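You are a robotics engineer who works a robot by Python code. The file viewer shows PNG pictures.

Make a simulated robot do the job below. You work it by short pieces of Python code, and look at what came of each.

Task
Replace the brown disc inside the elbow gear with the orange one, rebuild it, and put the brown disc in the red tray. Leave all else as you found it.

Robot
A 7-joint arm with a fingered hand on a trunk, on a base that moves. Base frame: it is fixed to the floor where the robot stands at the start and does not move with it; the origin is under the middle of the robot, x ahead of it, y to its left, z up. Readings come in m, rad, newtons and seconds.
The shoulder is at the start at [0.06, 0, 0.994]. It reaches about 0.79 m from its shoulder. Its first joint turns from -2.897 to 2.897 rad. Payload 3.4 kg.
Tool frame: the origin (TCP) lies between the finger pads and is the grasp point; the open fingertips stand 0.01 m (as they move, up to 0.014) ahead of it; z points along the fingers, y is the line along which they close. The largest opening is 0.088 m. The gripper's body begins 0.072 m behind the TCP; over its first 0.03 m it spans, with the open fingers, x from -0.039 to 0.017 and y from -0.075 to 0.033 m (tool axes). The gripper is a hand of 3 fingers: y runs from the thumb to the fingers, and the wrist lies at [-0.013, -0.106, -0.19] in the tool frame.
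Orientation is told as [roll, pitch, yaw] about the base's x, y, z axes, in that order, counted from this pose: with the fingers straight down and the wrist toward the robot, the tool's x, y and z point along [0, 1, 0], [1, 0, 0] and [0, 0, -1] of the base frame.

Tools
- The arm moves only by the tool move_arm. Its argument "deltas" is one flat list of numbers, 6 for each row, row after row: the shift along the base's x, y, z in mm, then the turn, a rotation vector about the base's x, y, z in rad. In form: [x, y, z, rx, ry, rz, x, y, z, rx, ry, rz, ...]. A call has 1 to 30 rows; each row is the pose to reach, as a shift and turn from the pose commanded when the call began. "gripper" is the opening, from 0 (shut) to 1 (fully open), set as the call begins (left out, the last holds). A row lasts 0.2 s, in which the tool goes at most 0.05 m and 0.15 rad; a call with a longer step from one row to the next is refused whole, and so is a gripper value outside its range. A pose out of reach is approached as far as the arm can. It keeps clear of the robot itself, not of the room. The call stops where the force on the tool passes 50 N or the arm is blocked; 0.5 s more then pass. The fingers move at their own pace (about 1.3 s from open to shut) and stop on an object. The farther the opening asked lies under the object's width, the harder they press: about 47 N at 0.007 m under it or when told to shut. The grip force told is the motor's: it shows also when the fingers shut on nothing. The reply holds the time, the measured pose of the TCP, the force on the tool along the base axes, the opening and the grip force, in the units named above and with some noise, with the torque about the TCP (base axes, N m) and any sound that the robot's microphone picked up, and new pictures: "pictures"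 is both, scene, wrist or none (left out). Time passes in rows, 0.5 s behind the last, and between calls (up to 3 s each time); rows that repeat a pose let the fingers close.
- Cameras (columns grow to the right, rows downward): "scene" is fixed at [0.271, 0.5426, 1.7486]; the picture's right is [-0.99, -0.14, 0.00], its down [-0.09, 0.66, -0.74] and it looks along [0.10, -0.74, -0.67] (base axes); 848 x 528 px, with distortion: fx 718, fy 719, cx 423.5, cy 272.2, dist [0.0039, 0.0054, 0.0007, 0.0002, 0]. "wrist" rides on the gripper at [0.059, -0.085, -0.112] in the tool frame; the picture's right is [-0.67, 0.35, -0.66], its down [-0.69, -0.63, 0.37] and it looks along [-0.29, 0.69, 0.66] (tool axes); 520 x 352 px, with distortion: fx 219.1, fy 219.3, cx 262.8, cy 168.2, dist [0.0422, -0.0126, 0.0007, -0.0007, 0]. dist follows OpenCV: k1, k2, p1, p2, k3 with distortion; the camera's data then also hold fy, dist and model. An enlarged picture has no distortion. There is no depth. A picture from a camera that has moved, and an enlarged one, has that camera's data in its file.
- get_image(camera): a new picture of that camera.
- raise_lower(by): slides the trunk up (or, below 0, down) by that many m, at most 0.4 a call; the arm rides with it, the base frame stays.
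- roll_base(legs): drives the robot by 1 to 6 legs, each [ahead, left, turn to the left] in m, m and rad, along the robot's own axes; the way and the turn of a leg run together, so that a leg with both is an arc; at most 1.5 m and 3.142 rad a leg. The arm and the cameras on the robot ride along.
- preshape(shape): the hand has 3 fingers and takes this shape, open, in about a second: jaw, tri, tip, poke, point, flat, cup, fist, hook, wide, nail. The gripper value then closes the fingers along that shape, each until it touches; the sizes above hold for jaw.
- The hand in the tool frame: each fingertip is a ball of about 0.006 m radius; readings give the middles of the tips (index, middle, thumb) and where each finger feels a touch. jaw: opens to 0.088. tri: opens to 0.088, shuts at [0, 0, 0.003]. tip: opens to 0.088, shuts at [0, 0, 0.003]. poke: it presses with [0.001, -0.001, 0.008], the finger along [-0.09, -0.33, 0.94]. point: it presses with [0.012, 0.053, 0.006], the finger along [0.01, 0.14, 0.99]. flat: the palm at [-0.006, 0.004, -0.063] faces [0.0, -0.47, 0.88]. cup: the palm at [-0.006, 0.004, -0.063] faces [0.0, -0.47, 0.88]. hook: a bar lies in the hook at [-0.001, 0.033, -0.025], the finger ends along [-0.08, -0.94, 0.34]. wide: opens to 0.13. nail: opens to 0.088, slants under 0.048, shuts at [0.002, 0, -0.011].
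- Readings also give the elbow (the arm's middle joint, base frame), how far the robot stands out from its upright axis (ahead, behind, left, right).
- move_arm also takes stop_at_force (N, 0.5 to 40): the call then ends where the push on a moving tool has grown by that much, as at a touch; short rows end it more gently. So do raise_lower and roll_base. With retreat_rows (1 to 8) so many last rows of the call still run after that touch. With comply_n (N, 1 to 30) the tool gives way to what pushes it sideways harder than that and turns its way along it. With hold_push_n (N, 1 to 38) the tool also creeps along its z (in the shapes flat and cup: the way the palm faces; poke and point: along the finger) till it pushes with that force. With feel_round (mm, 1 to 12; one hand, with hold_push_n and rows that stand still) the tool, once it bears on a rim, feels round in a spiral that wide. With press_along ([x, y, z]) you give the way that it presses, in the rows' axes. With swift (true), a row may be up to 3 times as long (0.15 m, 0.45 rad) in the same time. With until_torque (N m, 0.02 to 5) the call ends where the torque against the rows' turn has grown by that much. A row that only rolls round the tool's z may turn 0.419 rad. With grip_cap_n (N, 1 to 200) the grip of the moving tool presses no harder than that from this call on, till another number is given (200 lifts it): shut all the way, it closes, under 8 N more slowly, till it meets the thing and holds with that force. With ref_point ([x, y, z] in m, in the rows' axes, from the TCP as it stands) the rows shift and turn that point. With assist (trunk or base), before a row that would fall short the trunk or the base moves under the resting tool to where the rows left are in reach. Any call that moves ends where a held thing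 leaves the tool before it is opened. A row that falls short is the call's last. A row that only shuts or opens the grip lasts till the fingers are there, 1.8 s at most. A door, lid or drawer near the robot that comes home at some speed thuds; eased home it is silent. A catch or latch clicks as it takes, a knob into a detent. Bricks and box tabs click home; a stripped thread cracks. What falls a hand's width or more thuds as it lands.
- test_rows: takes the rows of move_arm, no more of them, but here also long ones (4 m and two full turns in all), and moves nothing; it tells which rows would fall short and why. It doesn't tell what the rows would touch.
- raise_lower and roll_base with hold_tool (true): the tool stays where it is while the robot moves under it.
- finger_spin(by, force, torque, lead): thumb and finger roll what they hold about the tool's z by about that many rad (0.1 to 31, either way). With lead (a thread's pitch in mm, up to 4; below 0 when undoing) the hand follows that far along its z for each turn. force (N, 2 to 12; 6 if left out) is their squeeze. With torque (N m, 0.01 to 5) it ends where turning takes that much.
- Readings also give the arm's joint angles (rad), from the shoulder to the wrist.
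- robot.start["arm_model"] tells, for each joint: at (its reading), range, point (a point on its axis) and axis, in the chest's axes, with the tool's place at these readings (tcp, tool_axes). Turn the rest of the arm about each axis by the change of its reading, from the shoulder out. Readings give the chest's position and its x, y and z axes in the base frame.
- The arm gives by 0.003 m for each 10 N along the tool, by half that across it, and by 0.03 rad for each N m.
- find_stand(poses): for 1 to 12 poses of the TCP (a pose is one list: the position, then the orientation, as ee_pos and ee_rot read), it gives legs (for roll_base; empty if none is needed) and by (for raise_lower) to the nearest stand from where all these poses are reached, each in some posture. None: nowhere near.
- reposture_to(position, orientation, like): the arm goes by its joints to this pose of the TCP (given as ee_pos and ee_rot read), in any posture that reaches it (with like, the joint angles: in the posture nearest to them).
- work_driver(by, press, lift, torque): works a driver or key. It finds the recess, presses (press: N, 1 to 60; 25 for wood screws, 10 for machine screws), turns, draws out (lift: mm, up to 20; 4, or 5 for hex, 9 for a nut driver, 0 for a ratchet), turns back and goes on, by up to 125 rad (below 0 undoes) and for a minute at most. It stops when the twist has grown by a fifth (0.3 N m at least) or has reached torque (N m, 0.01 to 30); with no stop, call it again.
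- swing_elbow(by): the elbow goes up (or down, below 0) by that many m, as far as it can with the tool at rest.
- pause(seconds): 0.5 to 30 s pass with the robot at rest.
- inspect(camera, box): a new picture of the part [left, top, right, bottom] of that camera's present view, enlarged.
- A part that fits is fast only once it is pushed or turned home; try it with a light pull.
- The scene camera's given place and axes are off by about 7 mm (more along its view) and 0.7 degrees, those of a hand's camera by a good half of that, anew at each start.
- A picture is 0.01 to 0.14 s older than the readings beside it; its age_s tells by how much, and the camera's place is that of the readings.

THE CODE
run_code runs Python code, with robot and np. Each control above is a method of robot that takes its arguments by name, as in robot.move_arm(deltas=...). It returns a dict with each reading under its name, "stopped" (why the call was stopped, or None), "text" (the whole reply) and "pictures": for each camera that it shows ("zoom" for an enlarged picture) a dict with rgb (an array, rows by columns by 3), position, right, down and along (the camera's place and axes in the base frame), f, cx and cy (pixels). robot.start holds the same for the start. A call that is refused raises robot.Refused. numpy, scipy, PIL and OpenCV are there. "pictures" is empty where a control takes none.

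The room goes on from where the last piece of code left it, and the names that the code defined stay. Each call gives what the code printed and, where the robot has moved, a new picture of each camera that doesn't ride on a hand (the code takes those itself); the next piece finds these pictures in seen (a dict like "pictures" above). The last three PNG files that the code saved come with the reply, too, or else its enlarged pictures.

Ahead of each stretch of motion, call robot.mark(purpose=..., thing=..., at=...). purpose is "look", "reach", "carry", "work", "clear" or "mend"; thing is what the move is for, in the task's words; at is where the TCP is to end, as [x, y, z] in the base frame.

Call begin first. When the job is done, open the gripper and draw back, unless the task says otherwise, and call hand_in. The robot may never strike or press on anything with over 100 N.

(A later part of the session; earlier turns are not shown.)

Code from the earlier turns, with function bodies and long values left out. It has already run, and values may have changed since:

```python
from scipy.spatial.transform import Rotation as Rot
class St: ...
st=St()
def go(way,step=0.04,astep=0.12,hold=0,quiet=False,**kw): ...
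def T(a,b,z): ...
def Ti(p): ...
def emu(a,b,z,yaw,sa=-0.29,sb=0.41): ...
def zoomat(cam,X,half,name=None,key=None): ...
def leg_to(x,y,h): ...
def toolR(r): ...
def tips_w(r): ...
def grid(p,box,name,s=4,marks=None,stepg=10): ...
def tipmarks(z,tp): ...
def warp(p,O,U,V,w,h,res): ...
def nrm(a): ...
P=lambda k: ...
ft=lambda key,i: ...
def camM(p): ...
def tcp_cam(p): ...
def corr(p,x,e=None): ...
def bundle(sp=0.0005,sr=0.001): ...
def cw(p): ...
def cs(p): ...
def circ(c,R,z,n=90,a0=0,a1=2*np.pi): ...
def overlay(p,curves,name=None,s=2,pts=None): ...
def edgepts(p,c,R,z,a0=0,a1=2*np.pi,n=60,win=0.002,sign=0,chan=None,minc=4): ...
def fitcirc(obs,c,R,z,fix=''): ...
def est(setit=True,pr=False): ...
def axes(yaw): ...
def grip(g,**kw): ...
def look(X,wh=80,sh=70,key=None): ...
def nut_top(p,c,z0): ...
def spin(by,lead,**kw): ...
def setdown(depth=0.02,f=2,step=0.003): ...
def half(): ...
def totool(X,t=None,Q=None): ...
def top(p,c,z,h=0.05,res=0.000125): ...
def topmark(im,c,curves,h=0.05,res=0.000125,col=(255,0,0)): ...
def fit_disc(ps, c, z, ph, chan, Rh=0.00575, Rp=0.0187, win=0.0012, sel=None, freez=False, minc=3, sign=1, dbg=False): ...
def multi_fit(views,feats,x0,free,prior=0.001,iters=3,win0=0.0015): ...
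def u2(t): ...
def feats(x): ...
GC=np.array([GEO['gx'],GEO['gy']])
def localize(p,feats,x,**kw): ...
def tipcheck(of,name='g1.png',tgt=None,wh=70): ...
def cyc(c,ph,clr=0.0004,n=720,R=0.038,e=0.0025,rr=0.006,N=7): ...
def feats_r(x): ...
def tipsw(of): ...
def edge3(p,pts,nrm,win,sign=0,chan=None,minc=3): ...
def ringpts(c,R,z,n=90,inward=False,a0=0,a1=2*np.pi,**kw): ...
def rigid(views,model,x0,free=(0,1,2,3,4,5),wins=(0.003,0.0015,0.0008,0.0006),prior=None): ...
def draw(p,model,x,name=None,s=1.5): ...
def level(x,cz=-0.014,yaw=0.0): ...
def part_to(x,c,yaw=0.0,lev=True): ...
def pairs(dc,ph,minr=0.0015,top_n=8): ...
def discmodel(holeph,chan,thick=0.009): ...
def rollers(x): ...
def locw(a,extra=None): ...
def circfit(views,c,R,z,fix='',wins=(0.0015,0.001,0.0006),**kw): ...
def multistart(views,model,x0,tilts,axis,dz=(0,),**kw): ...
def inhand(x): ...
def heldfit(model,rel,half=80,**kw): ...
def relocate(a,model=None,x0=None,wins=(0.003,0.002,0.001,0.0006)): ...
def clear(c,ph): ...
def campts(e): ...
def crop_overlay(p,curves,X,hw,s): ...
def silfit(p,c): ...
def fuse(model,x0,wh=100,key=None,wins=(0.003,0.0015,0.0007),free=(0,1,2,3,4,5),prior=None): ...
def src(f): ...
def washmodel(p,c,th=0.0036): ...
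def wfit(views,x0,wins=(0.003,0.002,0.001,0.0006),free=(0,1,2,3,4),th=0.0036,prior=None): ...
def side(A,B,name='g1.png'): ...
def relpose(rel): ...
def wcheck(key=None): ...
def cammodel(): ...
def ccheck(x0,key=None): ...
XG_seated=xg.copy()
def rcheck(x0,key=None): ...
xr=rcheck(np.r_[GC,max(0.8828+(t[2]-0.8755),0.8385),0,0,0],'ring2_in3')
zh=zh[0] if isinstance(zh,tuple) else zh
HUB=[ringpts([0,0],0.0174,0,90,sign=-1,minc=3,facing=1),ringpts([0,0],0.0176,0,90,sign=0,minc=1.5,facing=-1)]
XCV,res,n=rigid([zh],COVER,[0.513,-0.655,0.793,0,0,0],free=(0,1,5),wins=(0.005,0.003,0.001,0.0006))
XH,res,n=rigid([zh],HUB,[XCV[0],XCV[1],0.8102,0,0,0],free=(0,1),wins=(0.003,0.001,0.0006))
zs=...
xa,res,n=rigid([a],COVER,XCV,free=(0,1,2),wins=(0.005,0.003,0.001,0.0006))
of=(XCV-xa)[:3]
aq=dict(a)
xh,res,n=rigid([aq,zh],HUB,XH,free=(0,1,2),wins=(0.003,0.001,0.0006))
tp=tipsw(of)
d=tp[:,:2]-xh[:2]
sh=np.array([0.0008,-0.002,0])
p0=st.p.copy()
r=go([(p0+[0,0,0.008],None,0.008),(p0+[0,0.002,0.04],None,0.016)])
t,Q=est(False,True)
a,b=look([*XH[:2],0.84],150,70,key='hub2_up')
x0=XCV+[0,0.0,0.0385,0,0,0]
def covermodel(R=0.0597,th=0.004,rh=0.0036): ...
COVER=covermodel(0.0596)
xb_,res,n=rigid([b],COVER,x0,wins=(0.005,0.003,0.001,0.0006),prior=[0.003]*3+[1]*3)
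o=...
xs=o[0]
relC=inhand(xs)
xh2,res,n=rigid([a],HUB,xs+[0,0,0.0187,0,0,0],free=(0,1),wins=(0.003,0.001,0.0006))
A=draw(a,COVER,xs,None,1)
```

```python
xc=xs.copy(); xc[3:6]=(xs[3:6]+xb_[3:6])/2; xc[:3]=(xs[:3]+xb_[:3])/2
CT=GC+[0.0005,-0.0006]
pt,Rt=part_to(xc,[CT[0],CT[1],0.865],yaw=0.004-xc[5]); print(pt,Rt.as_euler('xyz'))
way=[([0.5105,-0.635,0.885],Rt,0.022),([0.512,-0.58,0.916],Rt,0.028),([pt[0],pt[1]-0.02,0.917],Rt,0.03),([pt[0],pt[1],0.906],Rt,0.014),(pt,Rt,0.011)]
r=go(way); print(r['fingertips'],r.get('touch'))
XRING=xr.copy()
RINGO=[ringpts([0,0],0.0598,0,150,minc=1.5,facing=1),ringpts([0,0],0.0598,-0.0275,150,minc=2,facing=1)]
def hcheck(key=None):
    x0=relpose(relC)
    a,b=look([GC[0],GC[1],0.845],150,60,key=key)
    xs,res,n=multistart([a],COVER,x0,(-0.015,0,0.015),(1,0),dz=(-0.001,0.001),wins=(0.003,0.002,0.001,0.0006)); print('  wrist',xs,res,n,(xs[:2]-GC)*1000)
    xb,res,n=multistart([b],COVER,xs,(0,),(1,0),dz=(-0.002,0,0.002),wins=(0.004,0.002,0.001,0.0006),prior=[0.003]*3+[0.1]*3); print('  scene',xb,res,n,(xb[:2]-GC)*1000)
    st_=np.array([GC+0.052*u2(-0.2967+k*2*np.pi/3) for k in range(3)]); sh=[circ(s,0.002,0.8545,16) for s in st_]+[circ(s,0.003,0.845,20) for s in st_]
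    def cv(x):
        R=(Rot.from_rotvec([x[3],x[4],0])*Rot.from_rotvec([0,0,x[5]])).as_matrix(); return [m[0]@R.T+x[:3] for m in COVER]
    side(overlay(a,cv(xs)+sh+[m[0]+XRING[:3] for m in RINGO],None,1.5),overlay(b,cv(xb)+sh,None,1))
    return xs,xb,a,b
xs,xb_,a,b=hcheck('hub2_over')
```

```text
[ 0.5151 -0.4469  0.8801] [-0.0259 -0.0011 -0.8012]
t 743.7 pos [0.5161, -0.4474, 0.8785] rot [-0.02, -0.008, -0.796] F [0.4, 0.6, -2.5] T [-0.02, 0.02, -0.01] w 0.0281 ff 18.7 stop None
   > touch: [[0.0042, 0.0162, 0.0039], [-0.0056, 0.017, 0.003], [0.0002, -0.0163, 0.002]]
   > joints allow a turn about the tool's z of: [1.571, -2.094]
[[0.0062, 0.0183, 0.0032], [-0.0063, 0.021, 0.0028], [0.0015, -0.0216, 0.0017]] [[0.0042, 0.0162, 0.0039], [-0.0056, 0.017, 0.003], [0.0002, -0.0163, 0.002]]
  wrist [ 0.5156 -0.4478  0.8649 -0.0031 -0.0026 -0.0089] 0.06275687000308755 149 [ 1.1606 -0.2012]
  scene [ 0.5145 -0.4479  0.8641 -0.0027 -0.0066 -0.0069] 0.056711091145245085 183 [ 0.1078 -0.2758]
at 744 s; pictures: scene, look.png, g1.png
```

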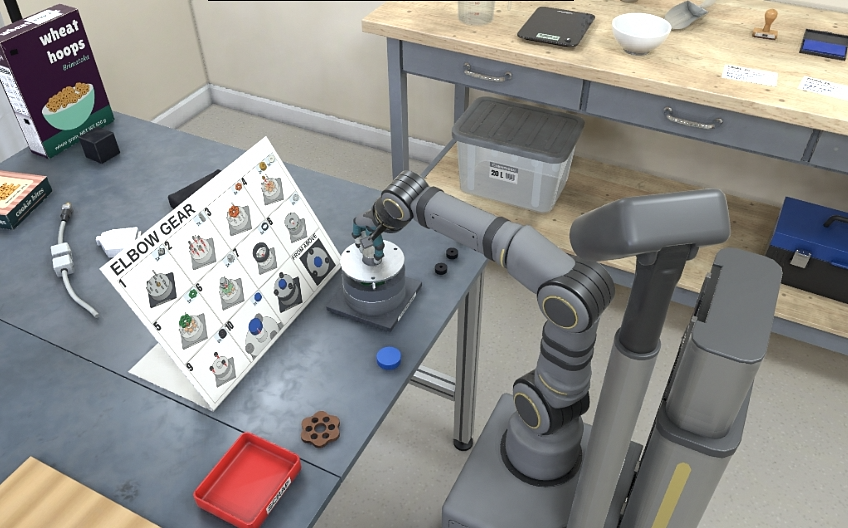

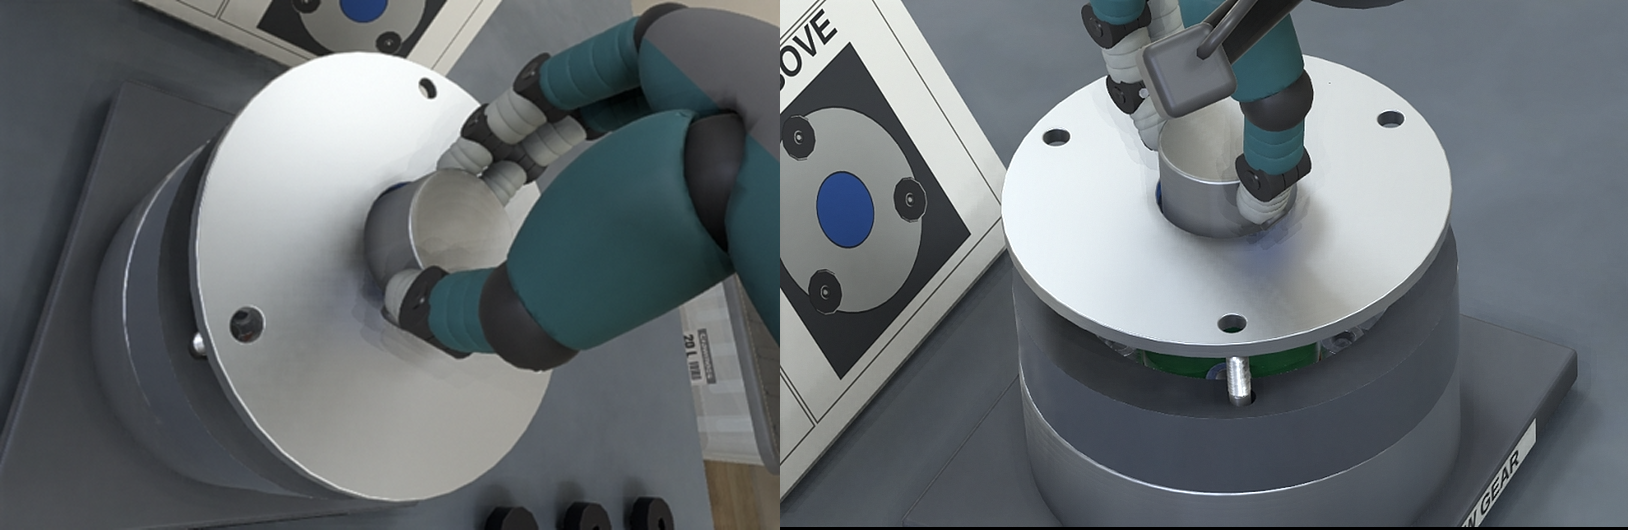

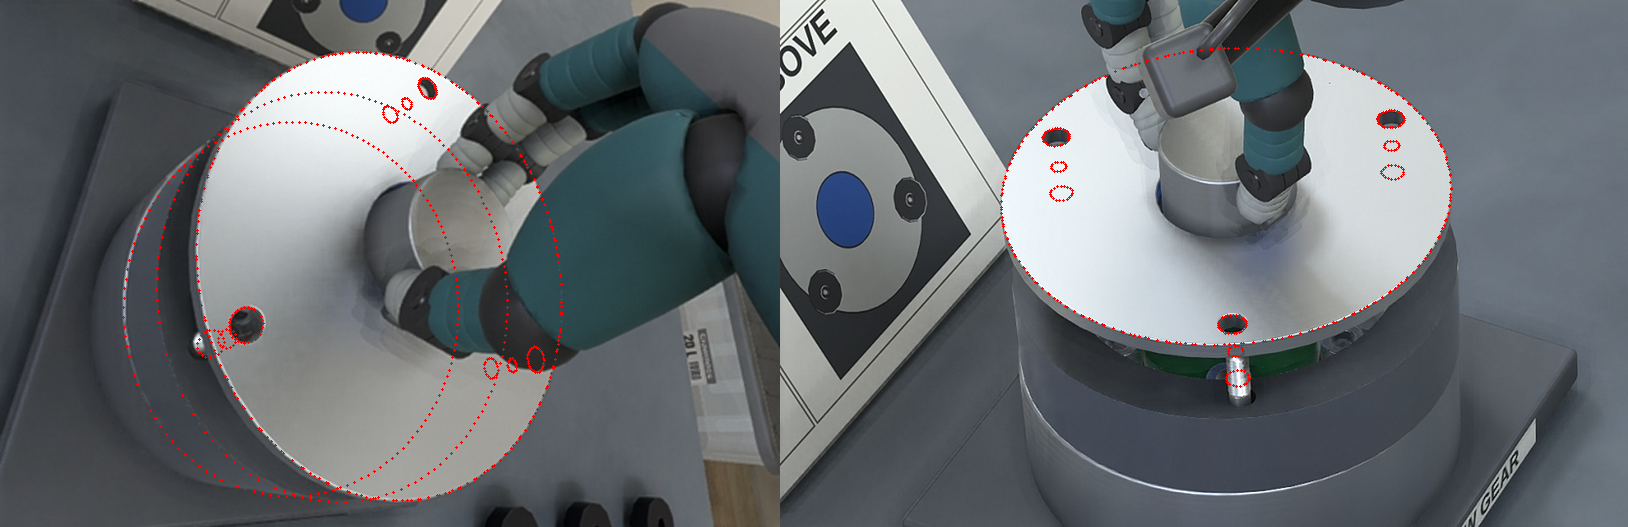

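```python
def hfuse(xs,xb,a,b):
    aq,dx,res,n=relocate(a,RINGO,XRING,wins=(0.002,0.001,0.0006)); print('  wrist off',dx*1000,res,n)
    x,res,n=rigid([aq,b],COVER,xb,wins=(0.002,0.001,0.0006)); print('  fused',x,res,n,(x[:2]-GC)*1000)
    xh,res,n=rigid([aq,b],HUB,x+[0,0,0.0187,0,0,0],free=(0,1,2),wins=(0.002,0.001,0.0006)); print('  hub',xh,res,n,(xh[:2]-GC)*1000)
    return x,xh
xc,xh=hfuse(xs,xb_,a,b)
robot.mark(purpose='work',thing='hub with cover',at=[GC[0],GC[1],0.856])
p1,R1=part_to(xc,[GC[0]+0.0004,GC[1]-0.0005,xc[2]-0.0015],yaw=0.014); print((p1-st.p)*1000)
```

```text
wrist off [-0.8822 -0.2181 -1.492 ] 0.0865562939845986 55
  fused [ 0.5146 -0.448   0.8638 -0.003  -0.0044 -0.0091] 0.10761272491754958 327 [ 0.1975 -0.4131]
  hub [ 0.5134 -0.4452  0.8843 -0.003  -0.0044 -0.0091] 0.10118277413073695 75 [-1.0522  2.3745]
[ 0.2586 -0.1267 -1.4992]
at 744 s; pictures: none, as the robot has not moved
```

```python
r=go([(p1,R1,0.0015),(p1-[0,0,0.008],R1,0.001),(p1-[0,0,0.012],R1,0.002)],stop_at_force=2.5); print(r['fingertips'],r.get('touch'))
est(False,True)
xs,xb_,a,b=hcheck('hub2_in1')
```

```text
t 745.7 pos [0.515, -0.4471, 0.8756] rot [-0.029, -0.002, -0.787] F [0.2, -1.0, -1.7] T [-0.01, -0.03, -0.01] w 0.0288 ff 17.7 stop stopped in row 8: the force on the tool changed by as much as was asked; the commanded pose now lies on the row's line, as far along as the tool got
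   > touch: [[0.0049, 0.0162, 0.0032], [-0.0065, 0.0172, 0.0026], [-0.0002, -0.0177, 0.0016]]
   > joints allow a turn about the tool's z of: [1.571, -2.094]
   > stopped in row 8: the force on the tool changed by as much as was asked; the commanded pose now lies on the row's line, as far along as the tool got
[[0.0062, 0.0183, 0.0032], [-0.0053, 0.0194, 0.0035], [0.0015, -0.0216, 0.0017]] [[0.0049, 0.0162, 0.0032], [-0.0065, 0.0172, 0.0026], [-0.0002, -0.0177, 0.0016]]
  est [ 0.5151 -0.4464  0.8761] [-0.0281 -0.0024 -0.7867] cmd-est [-0.1294 -0.6608 -0.5055] read-est [-0.1294 -0.6608 -0.5055]
  wrist [ 0.5143 -0.4477  0.8616 -0.0057 -0.0011 -0.0008] 0.07595870715670222 148 [-0.1181 -0.0759]
  scene [ 0.5137 -0.4477  0.8605 -0.0061 -0.0042  0.0009] 0.05739490586834095 184 [-0.7119 -0.127 ]
at 746 s; pictures: scene, look.png, g1.png
```

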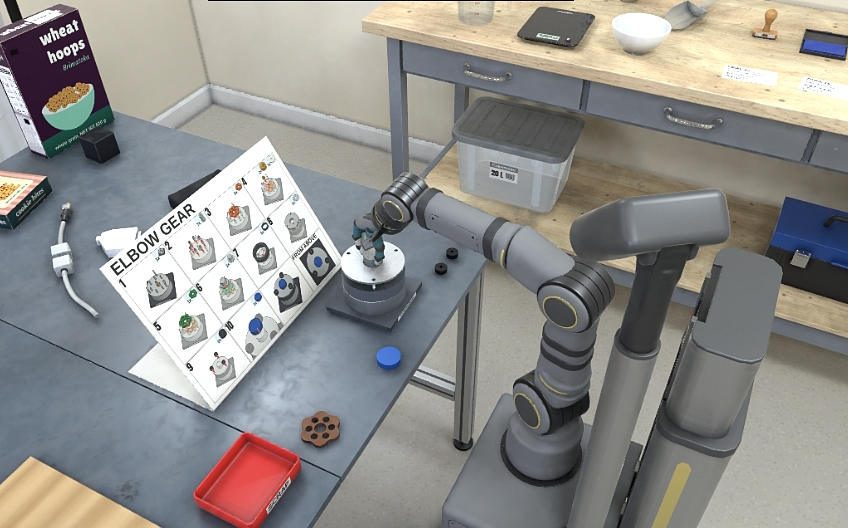

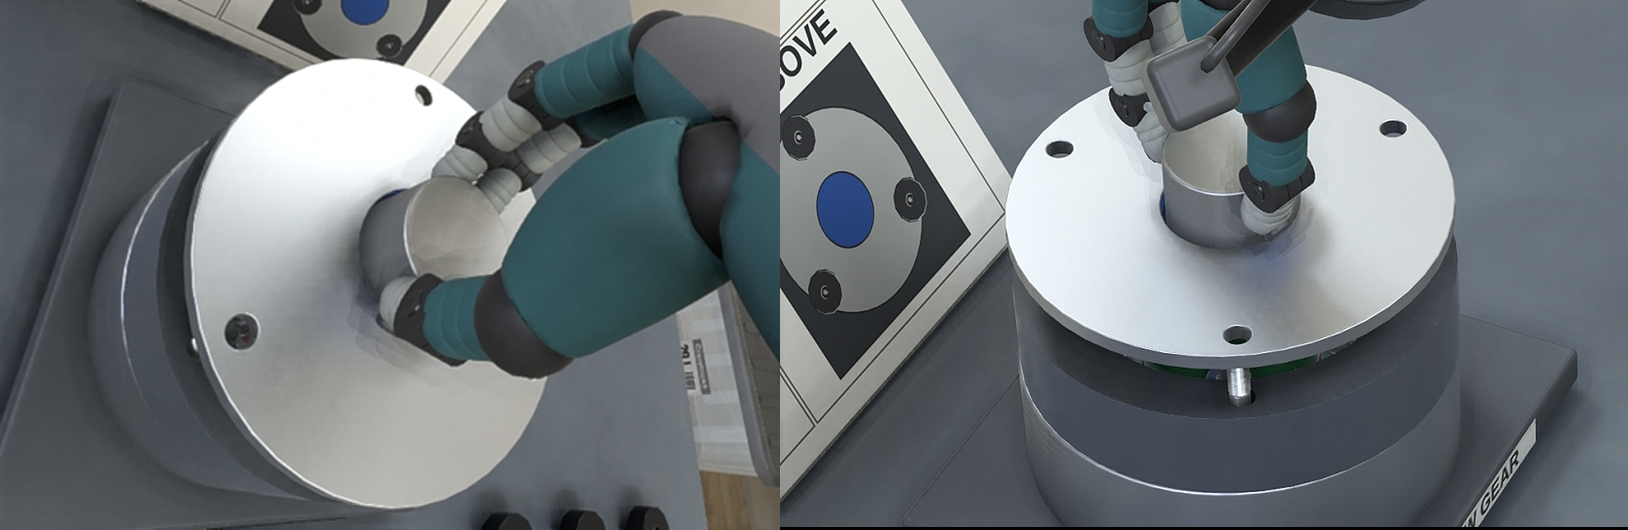

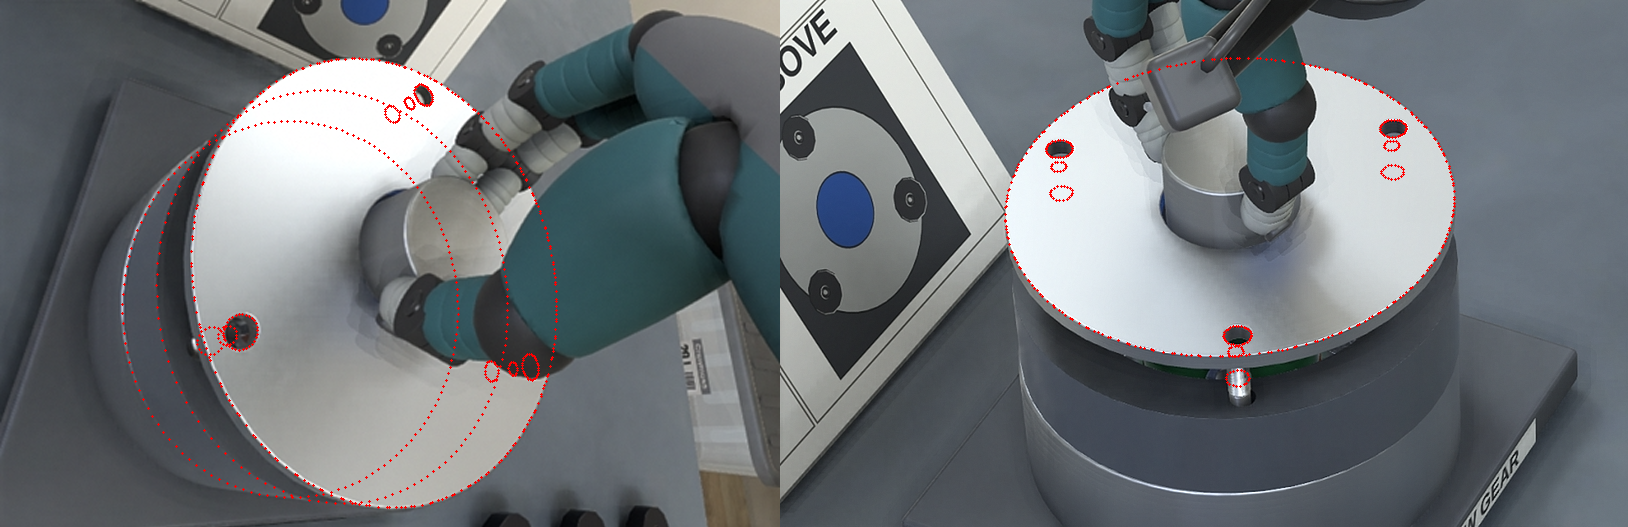

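```python
half(); p0=st.p.copy()
r=go([(p0+[0.0013,-0.0003,0.0002],None,0.0007),(p0+[0.0013,-0.0003,-0.005],None,0.001)],stop_at_force=2.5); print(r['fingertips'],r.get('touch'))
est(False,True)
xs,xb_,a,b=hcheck('hub2_in2')
```

```text
est [ 0.5151 -0.4464  0.8761] [-0.0281 -0.0024 -0.7867] cmd-est [-0.1294 -0.6608 -0.5055] read-est [-0.1294 -0.6608 -0.5055]
t 747.4 pos [0.5167, -0.4484, 0.8748] rot [-0.029, -0.002, -0.787] F [-0.3, 0.0, -1.7] T [0.09, -0.04, 0.0] w 0.0282 ff 18.0 stop stopped in row 6: the force on the tool changed by as much as was asked; the commanded pose now lies on the row's line, as far along as the tool got
   > touch: [[0.0046, 0.016, 0.0028], [-0.0071, 0.0167, 0.0037], [0.0001, -0.0167, 0.0024]]
   > joints allow a turn about the tool's z of: [1.571, -2.094]
   > stopped in row 6: the force on the tool changed by as much as was asked; the commanded pose now lies on the row's line, as far along as the tool got
[[0.0067, 0.019, 0.0032], [-0.0077, 0.021, 0.0031], [0.0015, -0.0216, 0.0017]] [[0.0046, 0.016, 0.0028], [-0.0071, 0.0167, 0.0037], [0.0001, -0.0167, 0.0024]]
  est [ 0.5163 -0.4474  0.8757] [-0.0278 -0.0031 -0.7867] cmd-est [ 0.389  -1.0272 -0.9494] read-est [ 0.389  -1.0272 -0.9494]
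  wrist [ 0.5153 -0.4488  0.8611 -0.0043  0.0052 -0.0024] 0.05608185791331627 147 [ 0.9094 -1.2199]
  scene [ 0.5152 -0.4489  0.8602 -0.0043  0.0021 -0.001 ] 0.05542040624001432 183 [ 0.8329 -1.2664]
at 747 s; pictures: scene, look.png, g1.png
```

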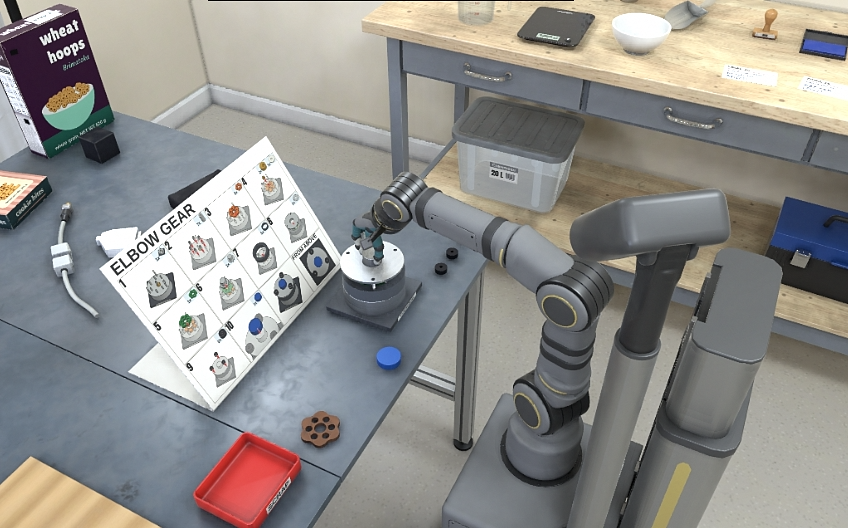

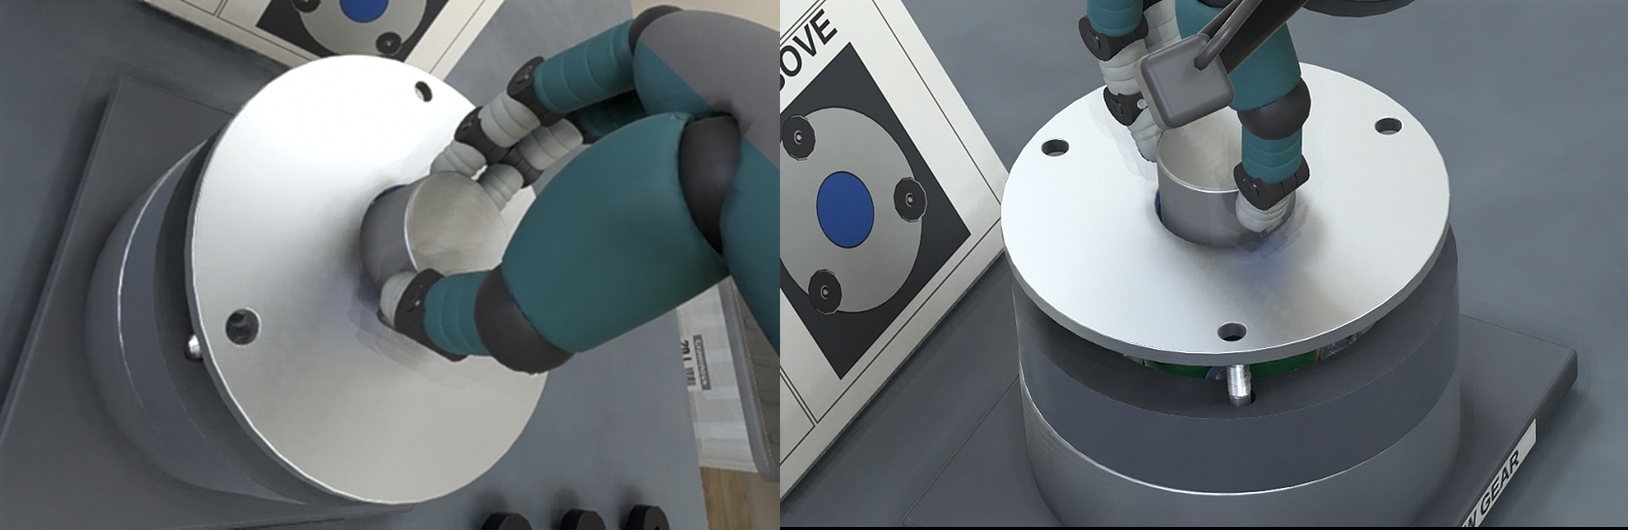

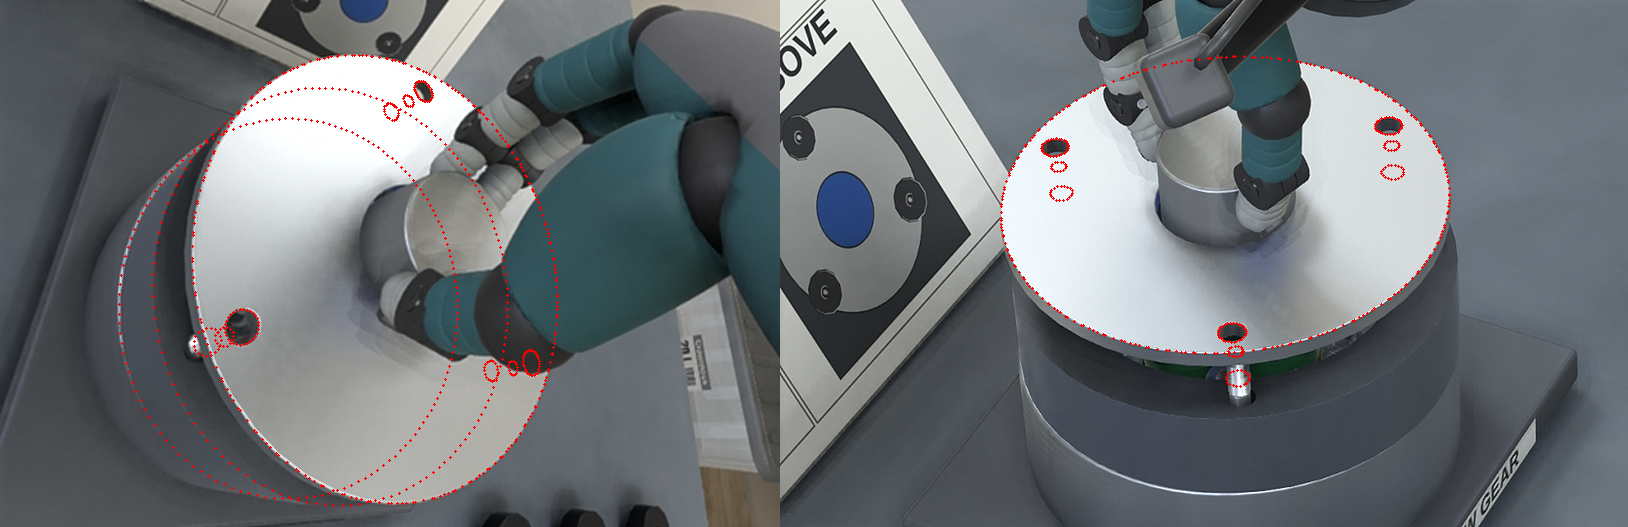

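```python
p0=st.p.copy()
r=go([(p0+[0.0,0.0013,0.0002],None,0.0007),(p0+[0.0,0.0013,-0.005],None,0.001)],stop_at_force=2.5); print(r['fingertips'],r.get('touch'))
est(False,True)
xs,xb_,a,b=hcheck('hub2_in3')
```

```text
t 749.0 pos [0.5171, -0.4467, 0.8753] rot [-0.023, -0.003, -0.788] F [0.8, 0.0, -1.3] T [0.03, 0.0, -0.01] w 0.0282 ff 17.9 stop stopped in row 6: the force on the tool changed by as much as was asked; the commanded pose now lies on the row's line, as far along as the tool got
   > touch: [[0.0046, 0.0162, 0.0037], [-0.0068, 0.0171, 0.0032], [-0.0005, -0.0171, 0.0019]]
   > joints allow a turn about the tool's z of: [1.571, -2.094]
   > stopped in row 6: the force on the tool changed by as much as was asked; the commanded pose now lies on the row's line, as far along as the tool got
[[0.0067, 0.019, 0.0032], [-0.0077, 0.021, 0.0031], [-0.0007, -0.021, 0.0017]] [[0.0046, 0.0162, 0.0037], [-0.0068, 0.0171, 0.0032], [-0.0005, -0.0171, 0.0019]]
  est [ 0.5155 -0.4455  0.8765] [-0.0246 -0.0045 -0.788 ] cmd-est [ 1.5757 -1.1512 -1.1638] read-est [ 1.5757 -1.1512 -1.1638]
  wrist [ 0.5144 -0.4473  0.8618 -0.015   0.0092 -0.0008] 0.05987777518361506 147 [0.0223 0.3359]
  scene [ 0.5152 -0.4475  0.86   -0.0163  0.0057  0.0019] 0.056805648706304 184 [0.7711 0.116 ]
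at 749 s; pictures: scene, look.png, g1.png
```

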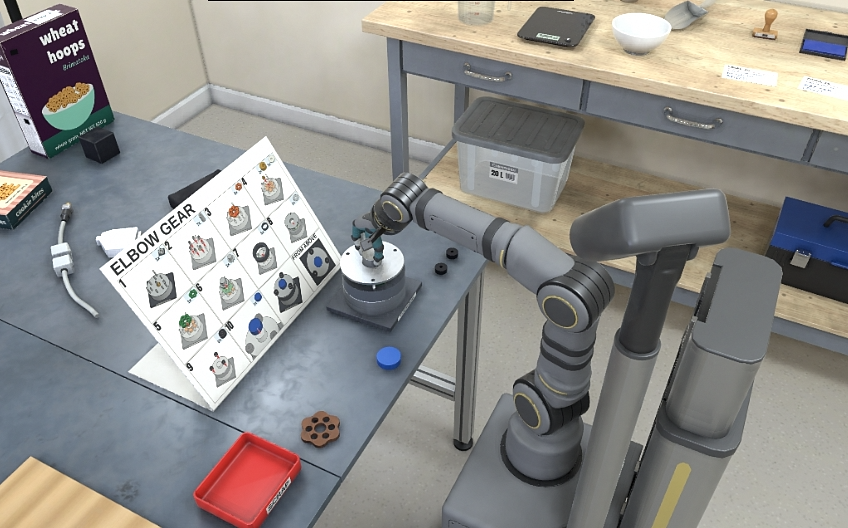

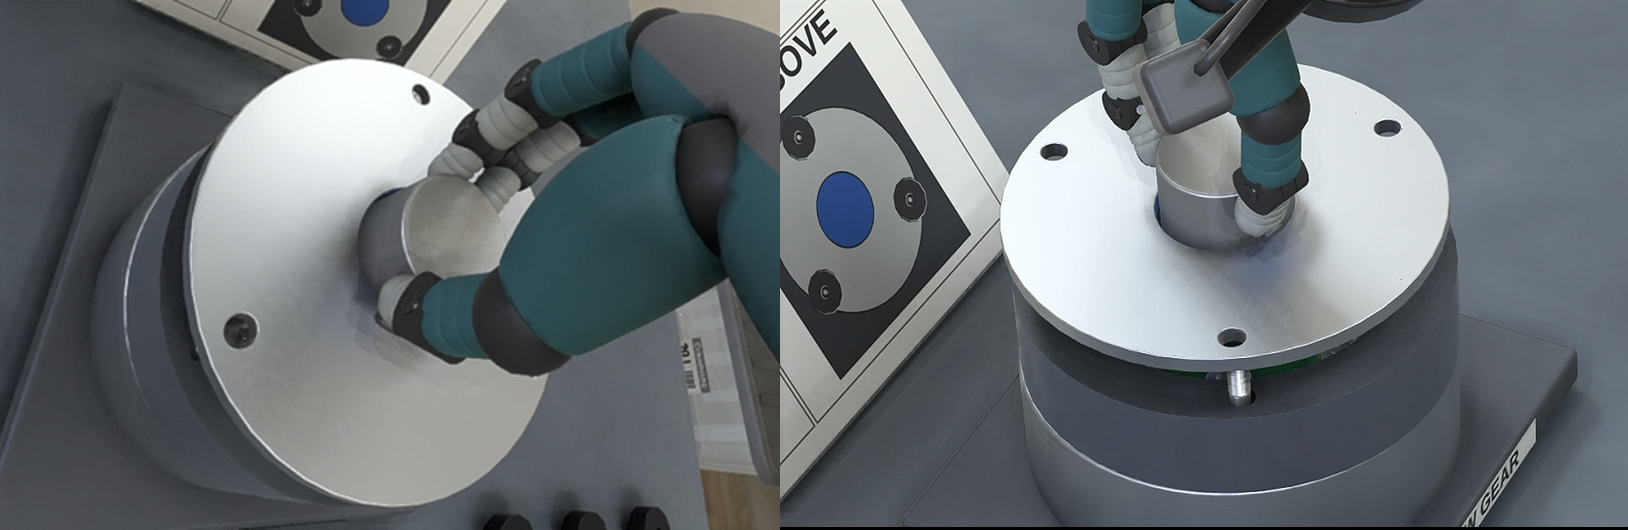

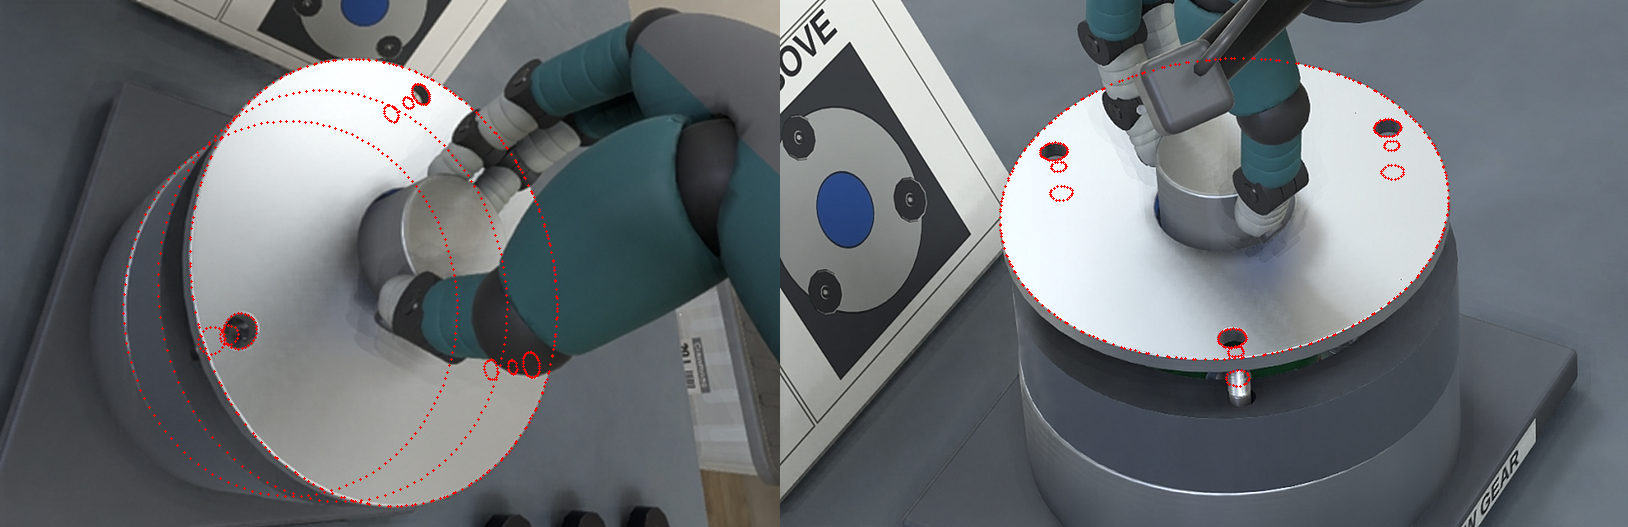

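```python
p0=st.p.copy(); R1=Rot.from_rotvec([0,0,0.008])*st.R
r=go([(p0+[0.0002,0.0003,0.0015],R1,0.002),(p0+[0.0006,0.0011,0.0012],R1,0.002)],quiet=True)
xs,xb_,a,b=hcheck('hub2_in4')
def pintips(x): return (x[:2]-GC+[-0.00046,0.0007]+Rot.from_rotvec([x[3],x[4],0]).apply([0,0,-0.030])[:2])*1000
print('tips',pintips(xb_),'green centre',(XG_seated[:2]-GC)*1000, r['force'])
```

```text
wrist [ 0.5156 -0.4453  0.8597 -0.0147  0.0191  0.0024] 0.06209166308105904 149 [1.2202 2.3173]
  scene [ 0.5156 -0.4468  0.86   -0.0165  0.0135  0.0042] 0.05806996869683889 185 [1.1828 0.7525]
tips [0.3178 0.9563] green centre [1.2789 2.6918] [0.4, -0.5, -2.5]
at 750 s; pictures: scene, look.png, g1.png
```

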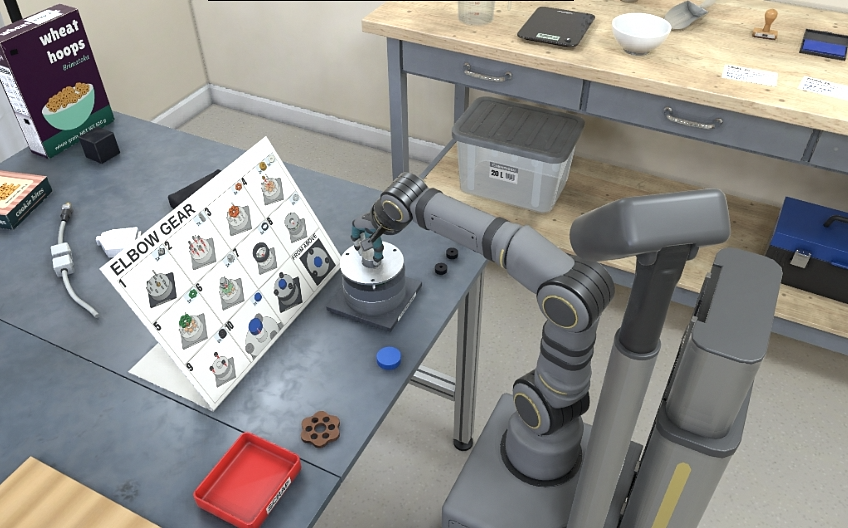

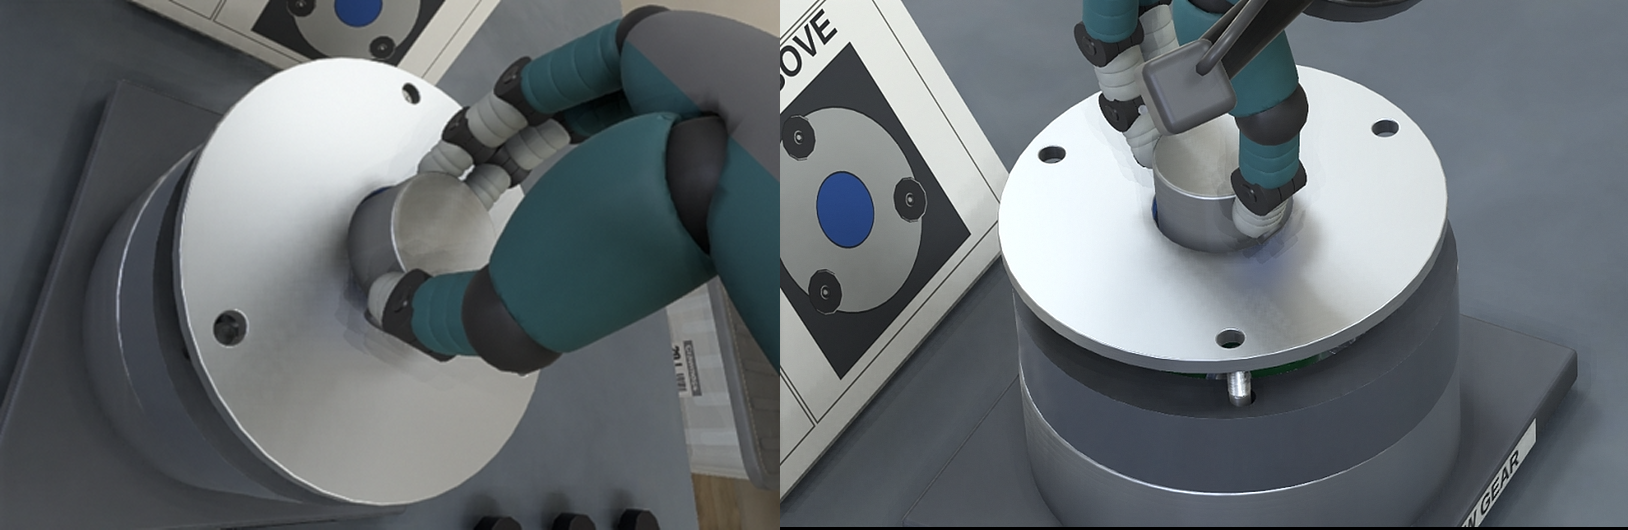

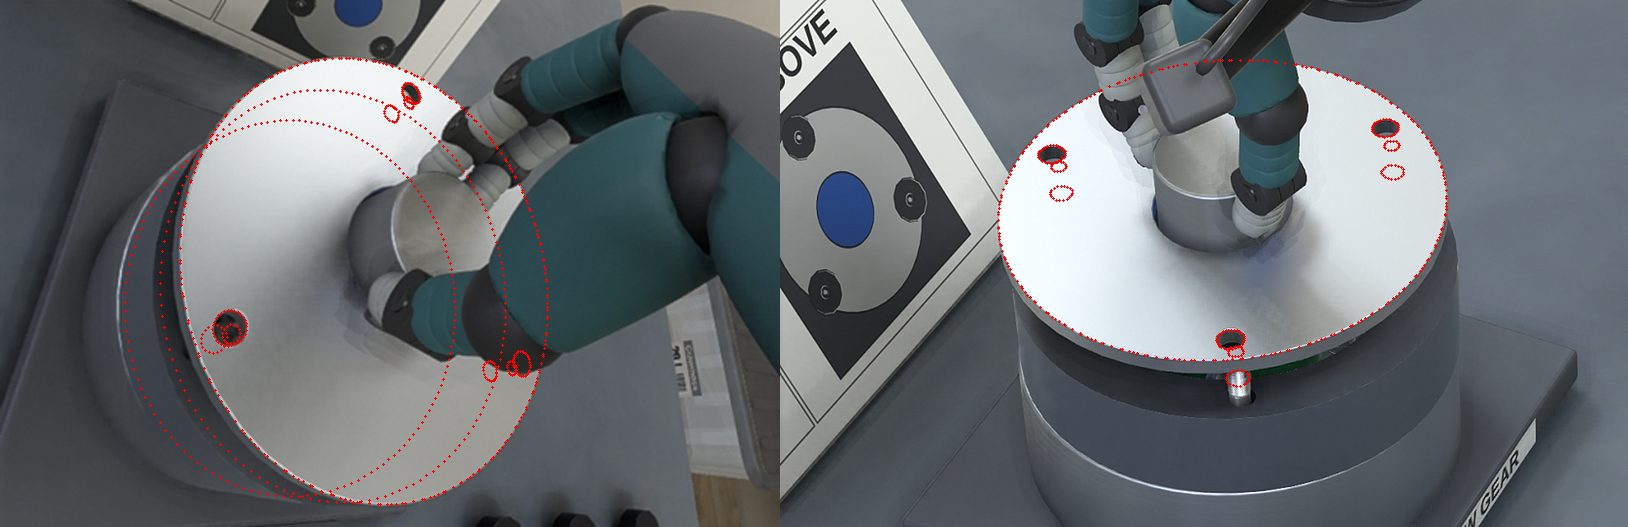

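```python
half()
xc=xb_.copy()
p1,R1=part_to(xc,xc[:3]+[0,0,0.0006]); print((p1-st.p)*1000)
r=go([(p1,R1,0.001),(p1-[0,0,0.0055],R1,0.001)],stop_at_force=2.8); print(r['fingertips'],r.get('touch'))
est(False,True)
xs,xb_,a,b=hcheck('hub2_in5'); print('tips',pintips(xb_))
```

```text
est [ 0.5169 -0.4435  0.8746] [-0.0237 -0.0014 -0.7785] cmd-est [ 0.7513 -2.1173  1.9487] read-est [-0.0487 -2.5173  1.0487]
[-0.2104 -0.2577  0.6581]
t 751.9 pos [0.5165, -0.4456, 0.8697] rot [-0.007, 0.003, -0.777] F [-0.2, -1.1, -1.0] T [-0.01, 0.01, -0.01] w 0.0282 ff 18.3 stop None
   > touch: [[0.0043, 0.0163, 0.0027], [-0.0074, 0.0164, 0.0029], [0.0003, -0.0168, 0.0024]]
   > joints allow a turn about the tool's z of: [1.571, -2.094]
[[0.0067, 0.019, 0.0032], [-0.0077, 0.021, 0.0031], [-0.0007, -0.021, 0.0017]] [[0.0043, 0.0163, 0.0027], [-0.0074, 0.0164, 0.0029], [0.0003, -0.0168, 0.0024]]
  est [ 0.5165 -0.4446  0.8717] [-0.0067  0.0025 -0.7786] cmd-est [ 0.5652 -0.1653 -1.002 ] read-est [-0.0488 -0.9662 -1.9857]
  wrist [ 0.5155 -0.4463  0.8606 -0.0032  0.0001  0.002 ] 0.05897380558396448 151 [1.0704 1.3155]
  scene [ 0.5154 -0.4459  0.8595 -0.0031 -0.0026  0.0044] 0.05793723061520151 185 [1.0241 1.705 ]
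tips [0.6426 2.3126]
at 752 s; pictures: scene, look.png, g1.png
```

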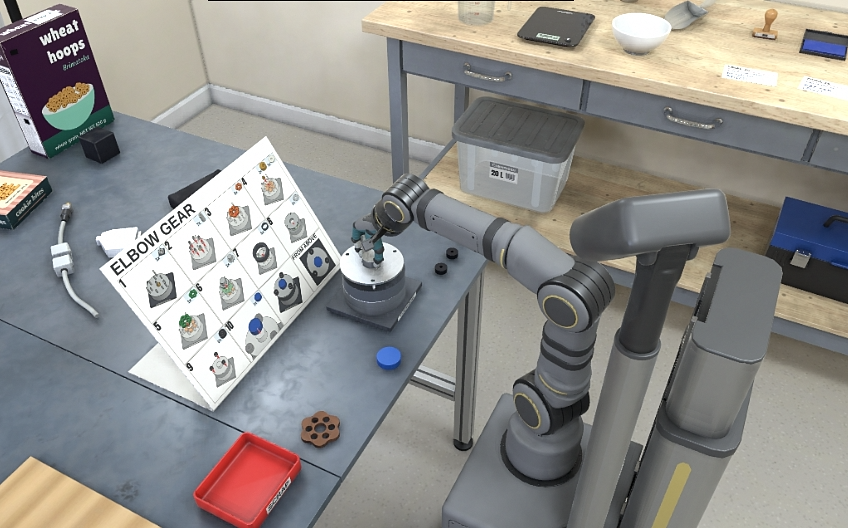

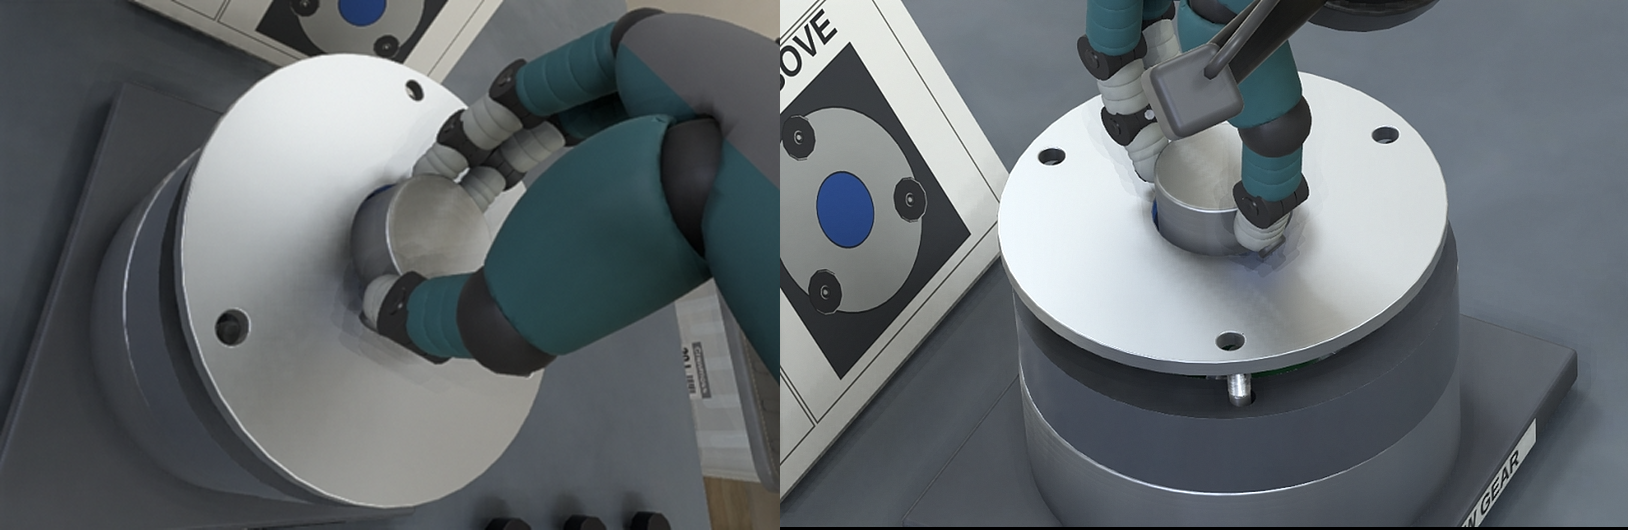

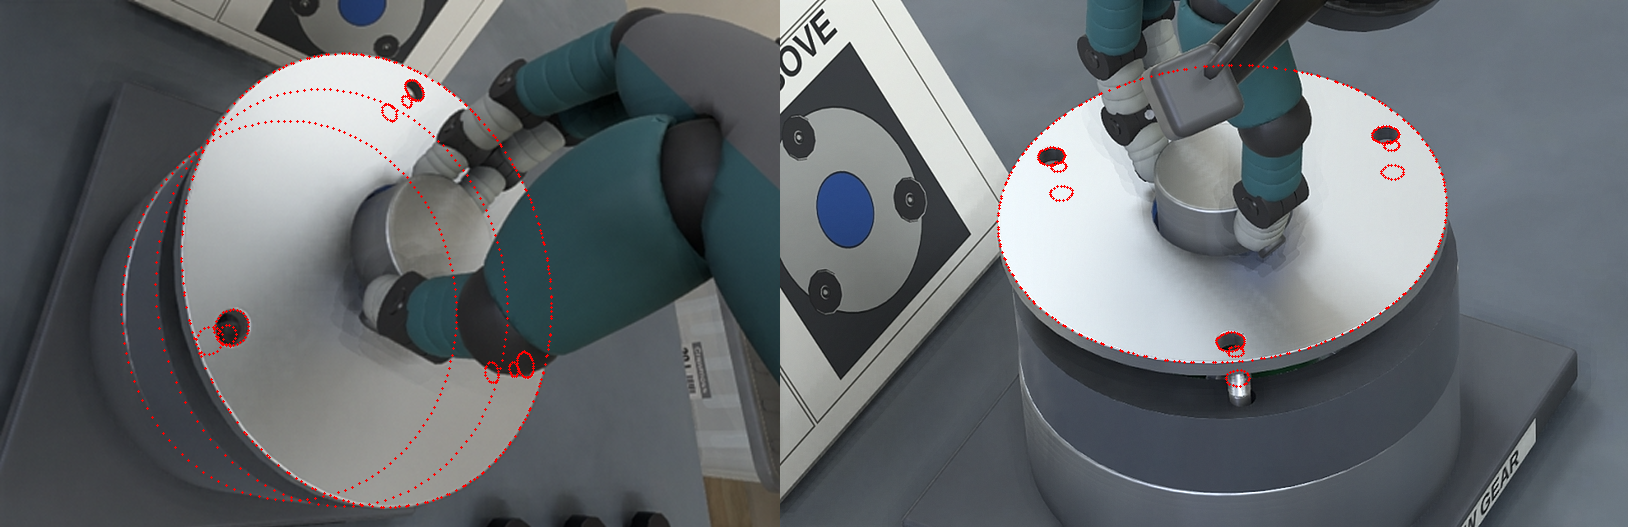

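```python
p0=st.p.copy()
r=go([(p0+[-0.0007,-0.0024,0.0],None,0.0007)],stop_at_force=3.5); print(r['fingertips'],r.get('touch'))
est(False,True)
xs,xb_,a,b=hcheck('hub2_in6')
```

```text
t 753.0 pos [0.5169, -0.4479, 0.8695] rot [-0.001, -0.001, -0.779] F [0.6, 0.7, -2.5] T [-0.01, -0.01, 0.01] w 0.0281 ff 18.1 stop None
   > touch: [[0.0045, 0.0158, 0.003], [-0.007, 0.0168, 0.0028], [0.0004, -0.0167, 0.0021]]
   > joints allow a turn about the tool's z of: [1.571, -2.094]
[[0.0067, 0.019, 0.0032], [-0.0077, 0.021, 0.0031], [-0.0007, -0.021, 0.0017]] [[0.0045, 0.0158, 0.003], [-0.007, 0.0168, 0.0028], [0.0004, -0.0167, 0.0021]]
  est [ 0.5175 -0.4488  0.8691] [-0.0016  0.0007 -0.7769] cmd-est [-1.0507  1.6338  1.5523] read-est [-0.5647  0.9329  0.3685]
  wrist [ 0.5151 -0.4498  0.8542  0.0076  0.004   0.0007] 0.053614796676367676 153 [ 0.7406 -2.1495]
  scene [ 0.5145 -0.4486  0.8543  0.007   0.003   0.0016] 0.06087981176278179 184 [ 0.1032 -0.9588]
at 753 s; pictures: scene, look.png, g1.png
```

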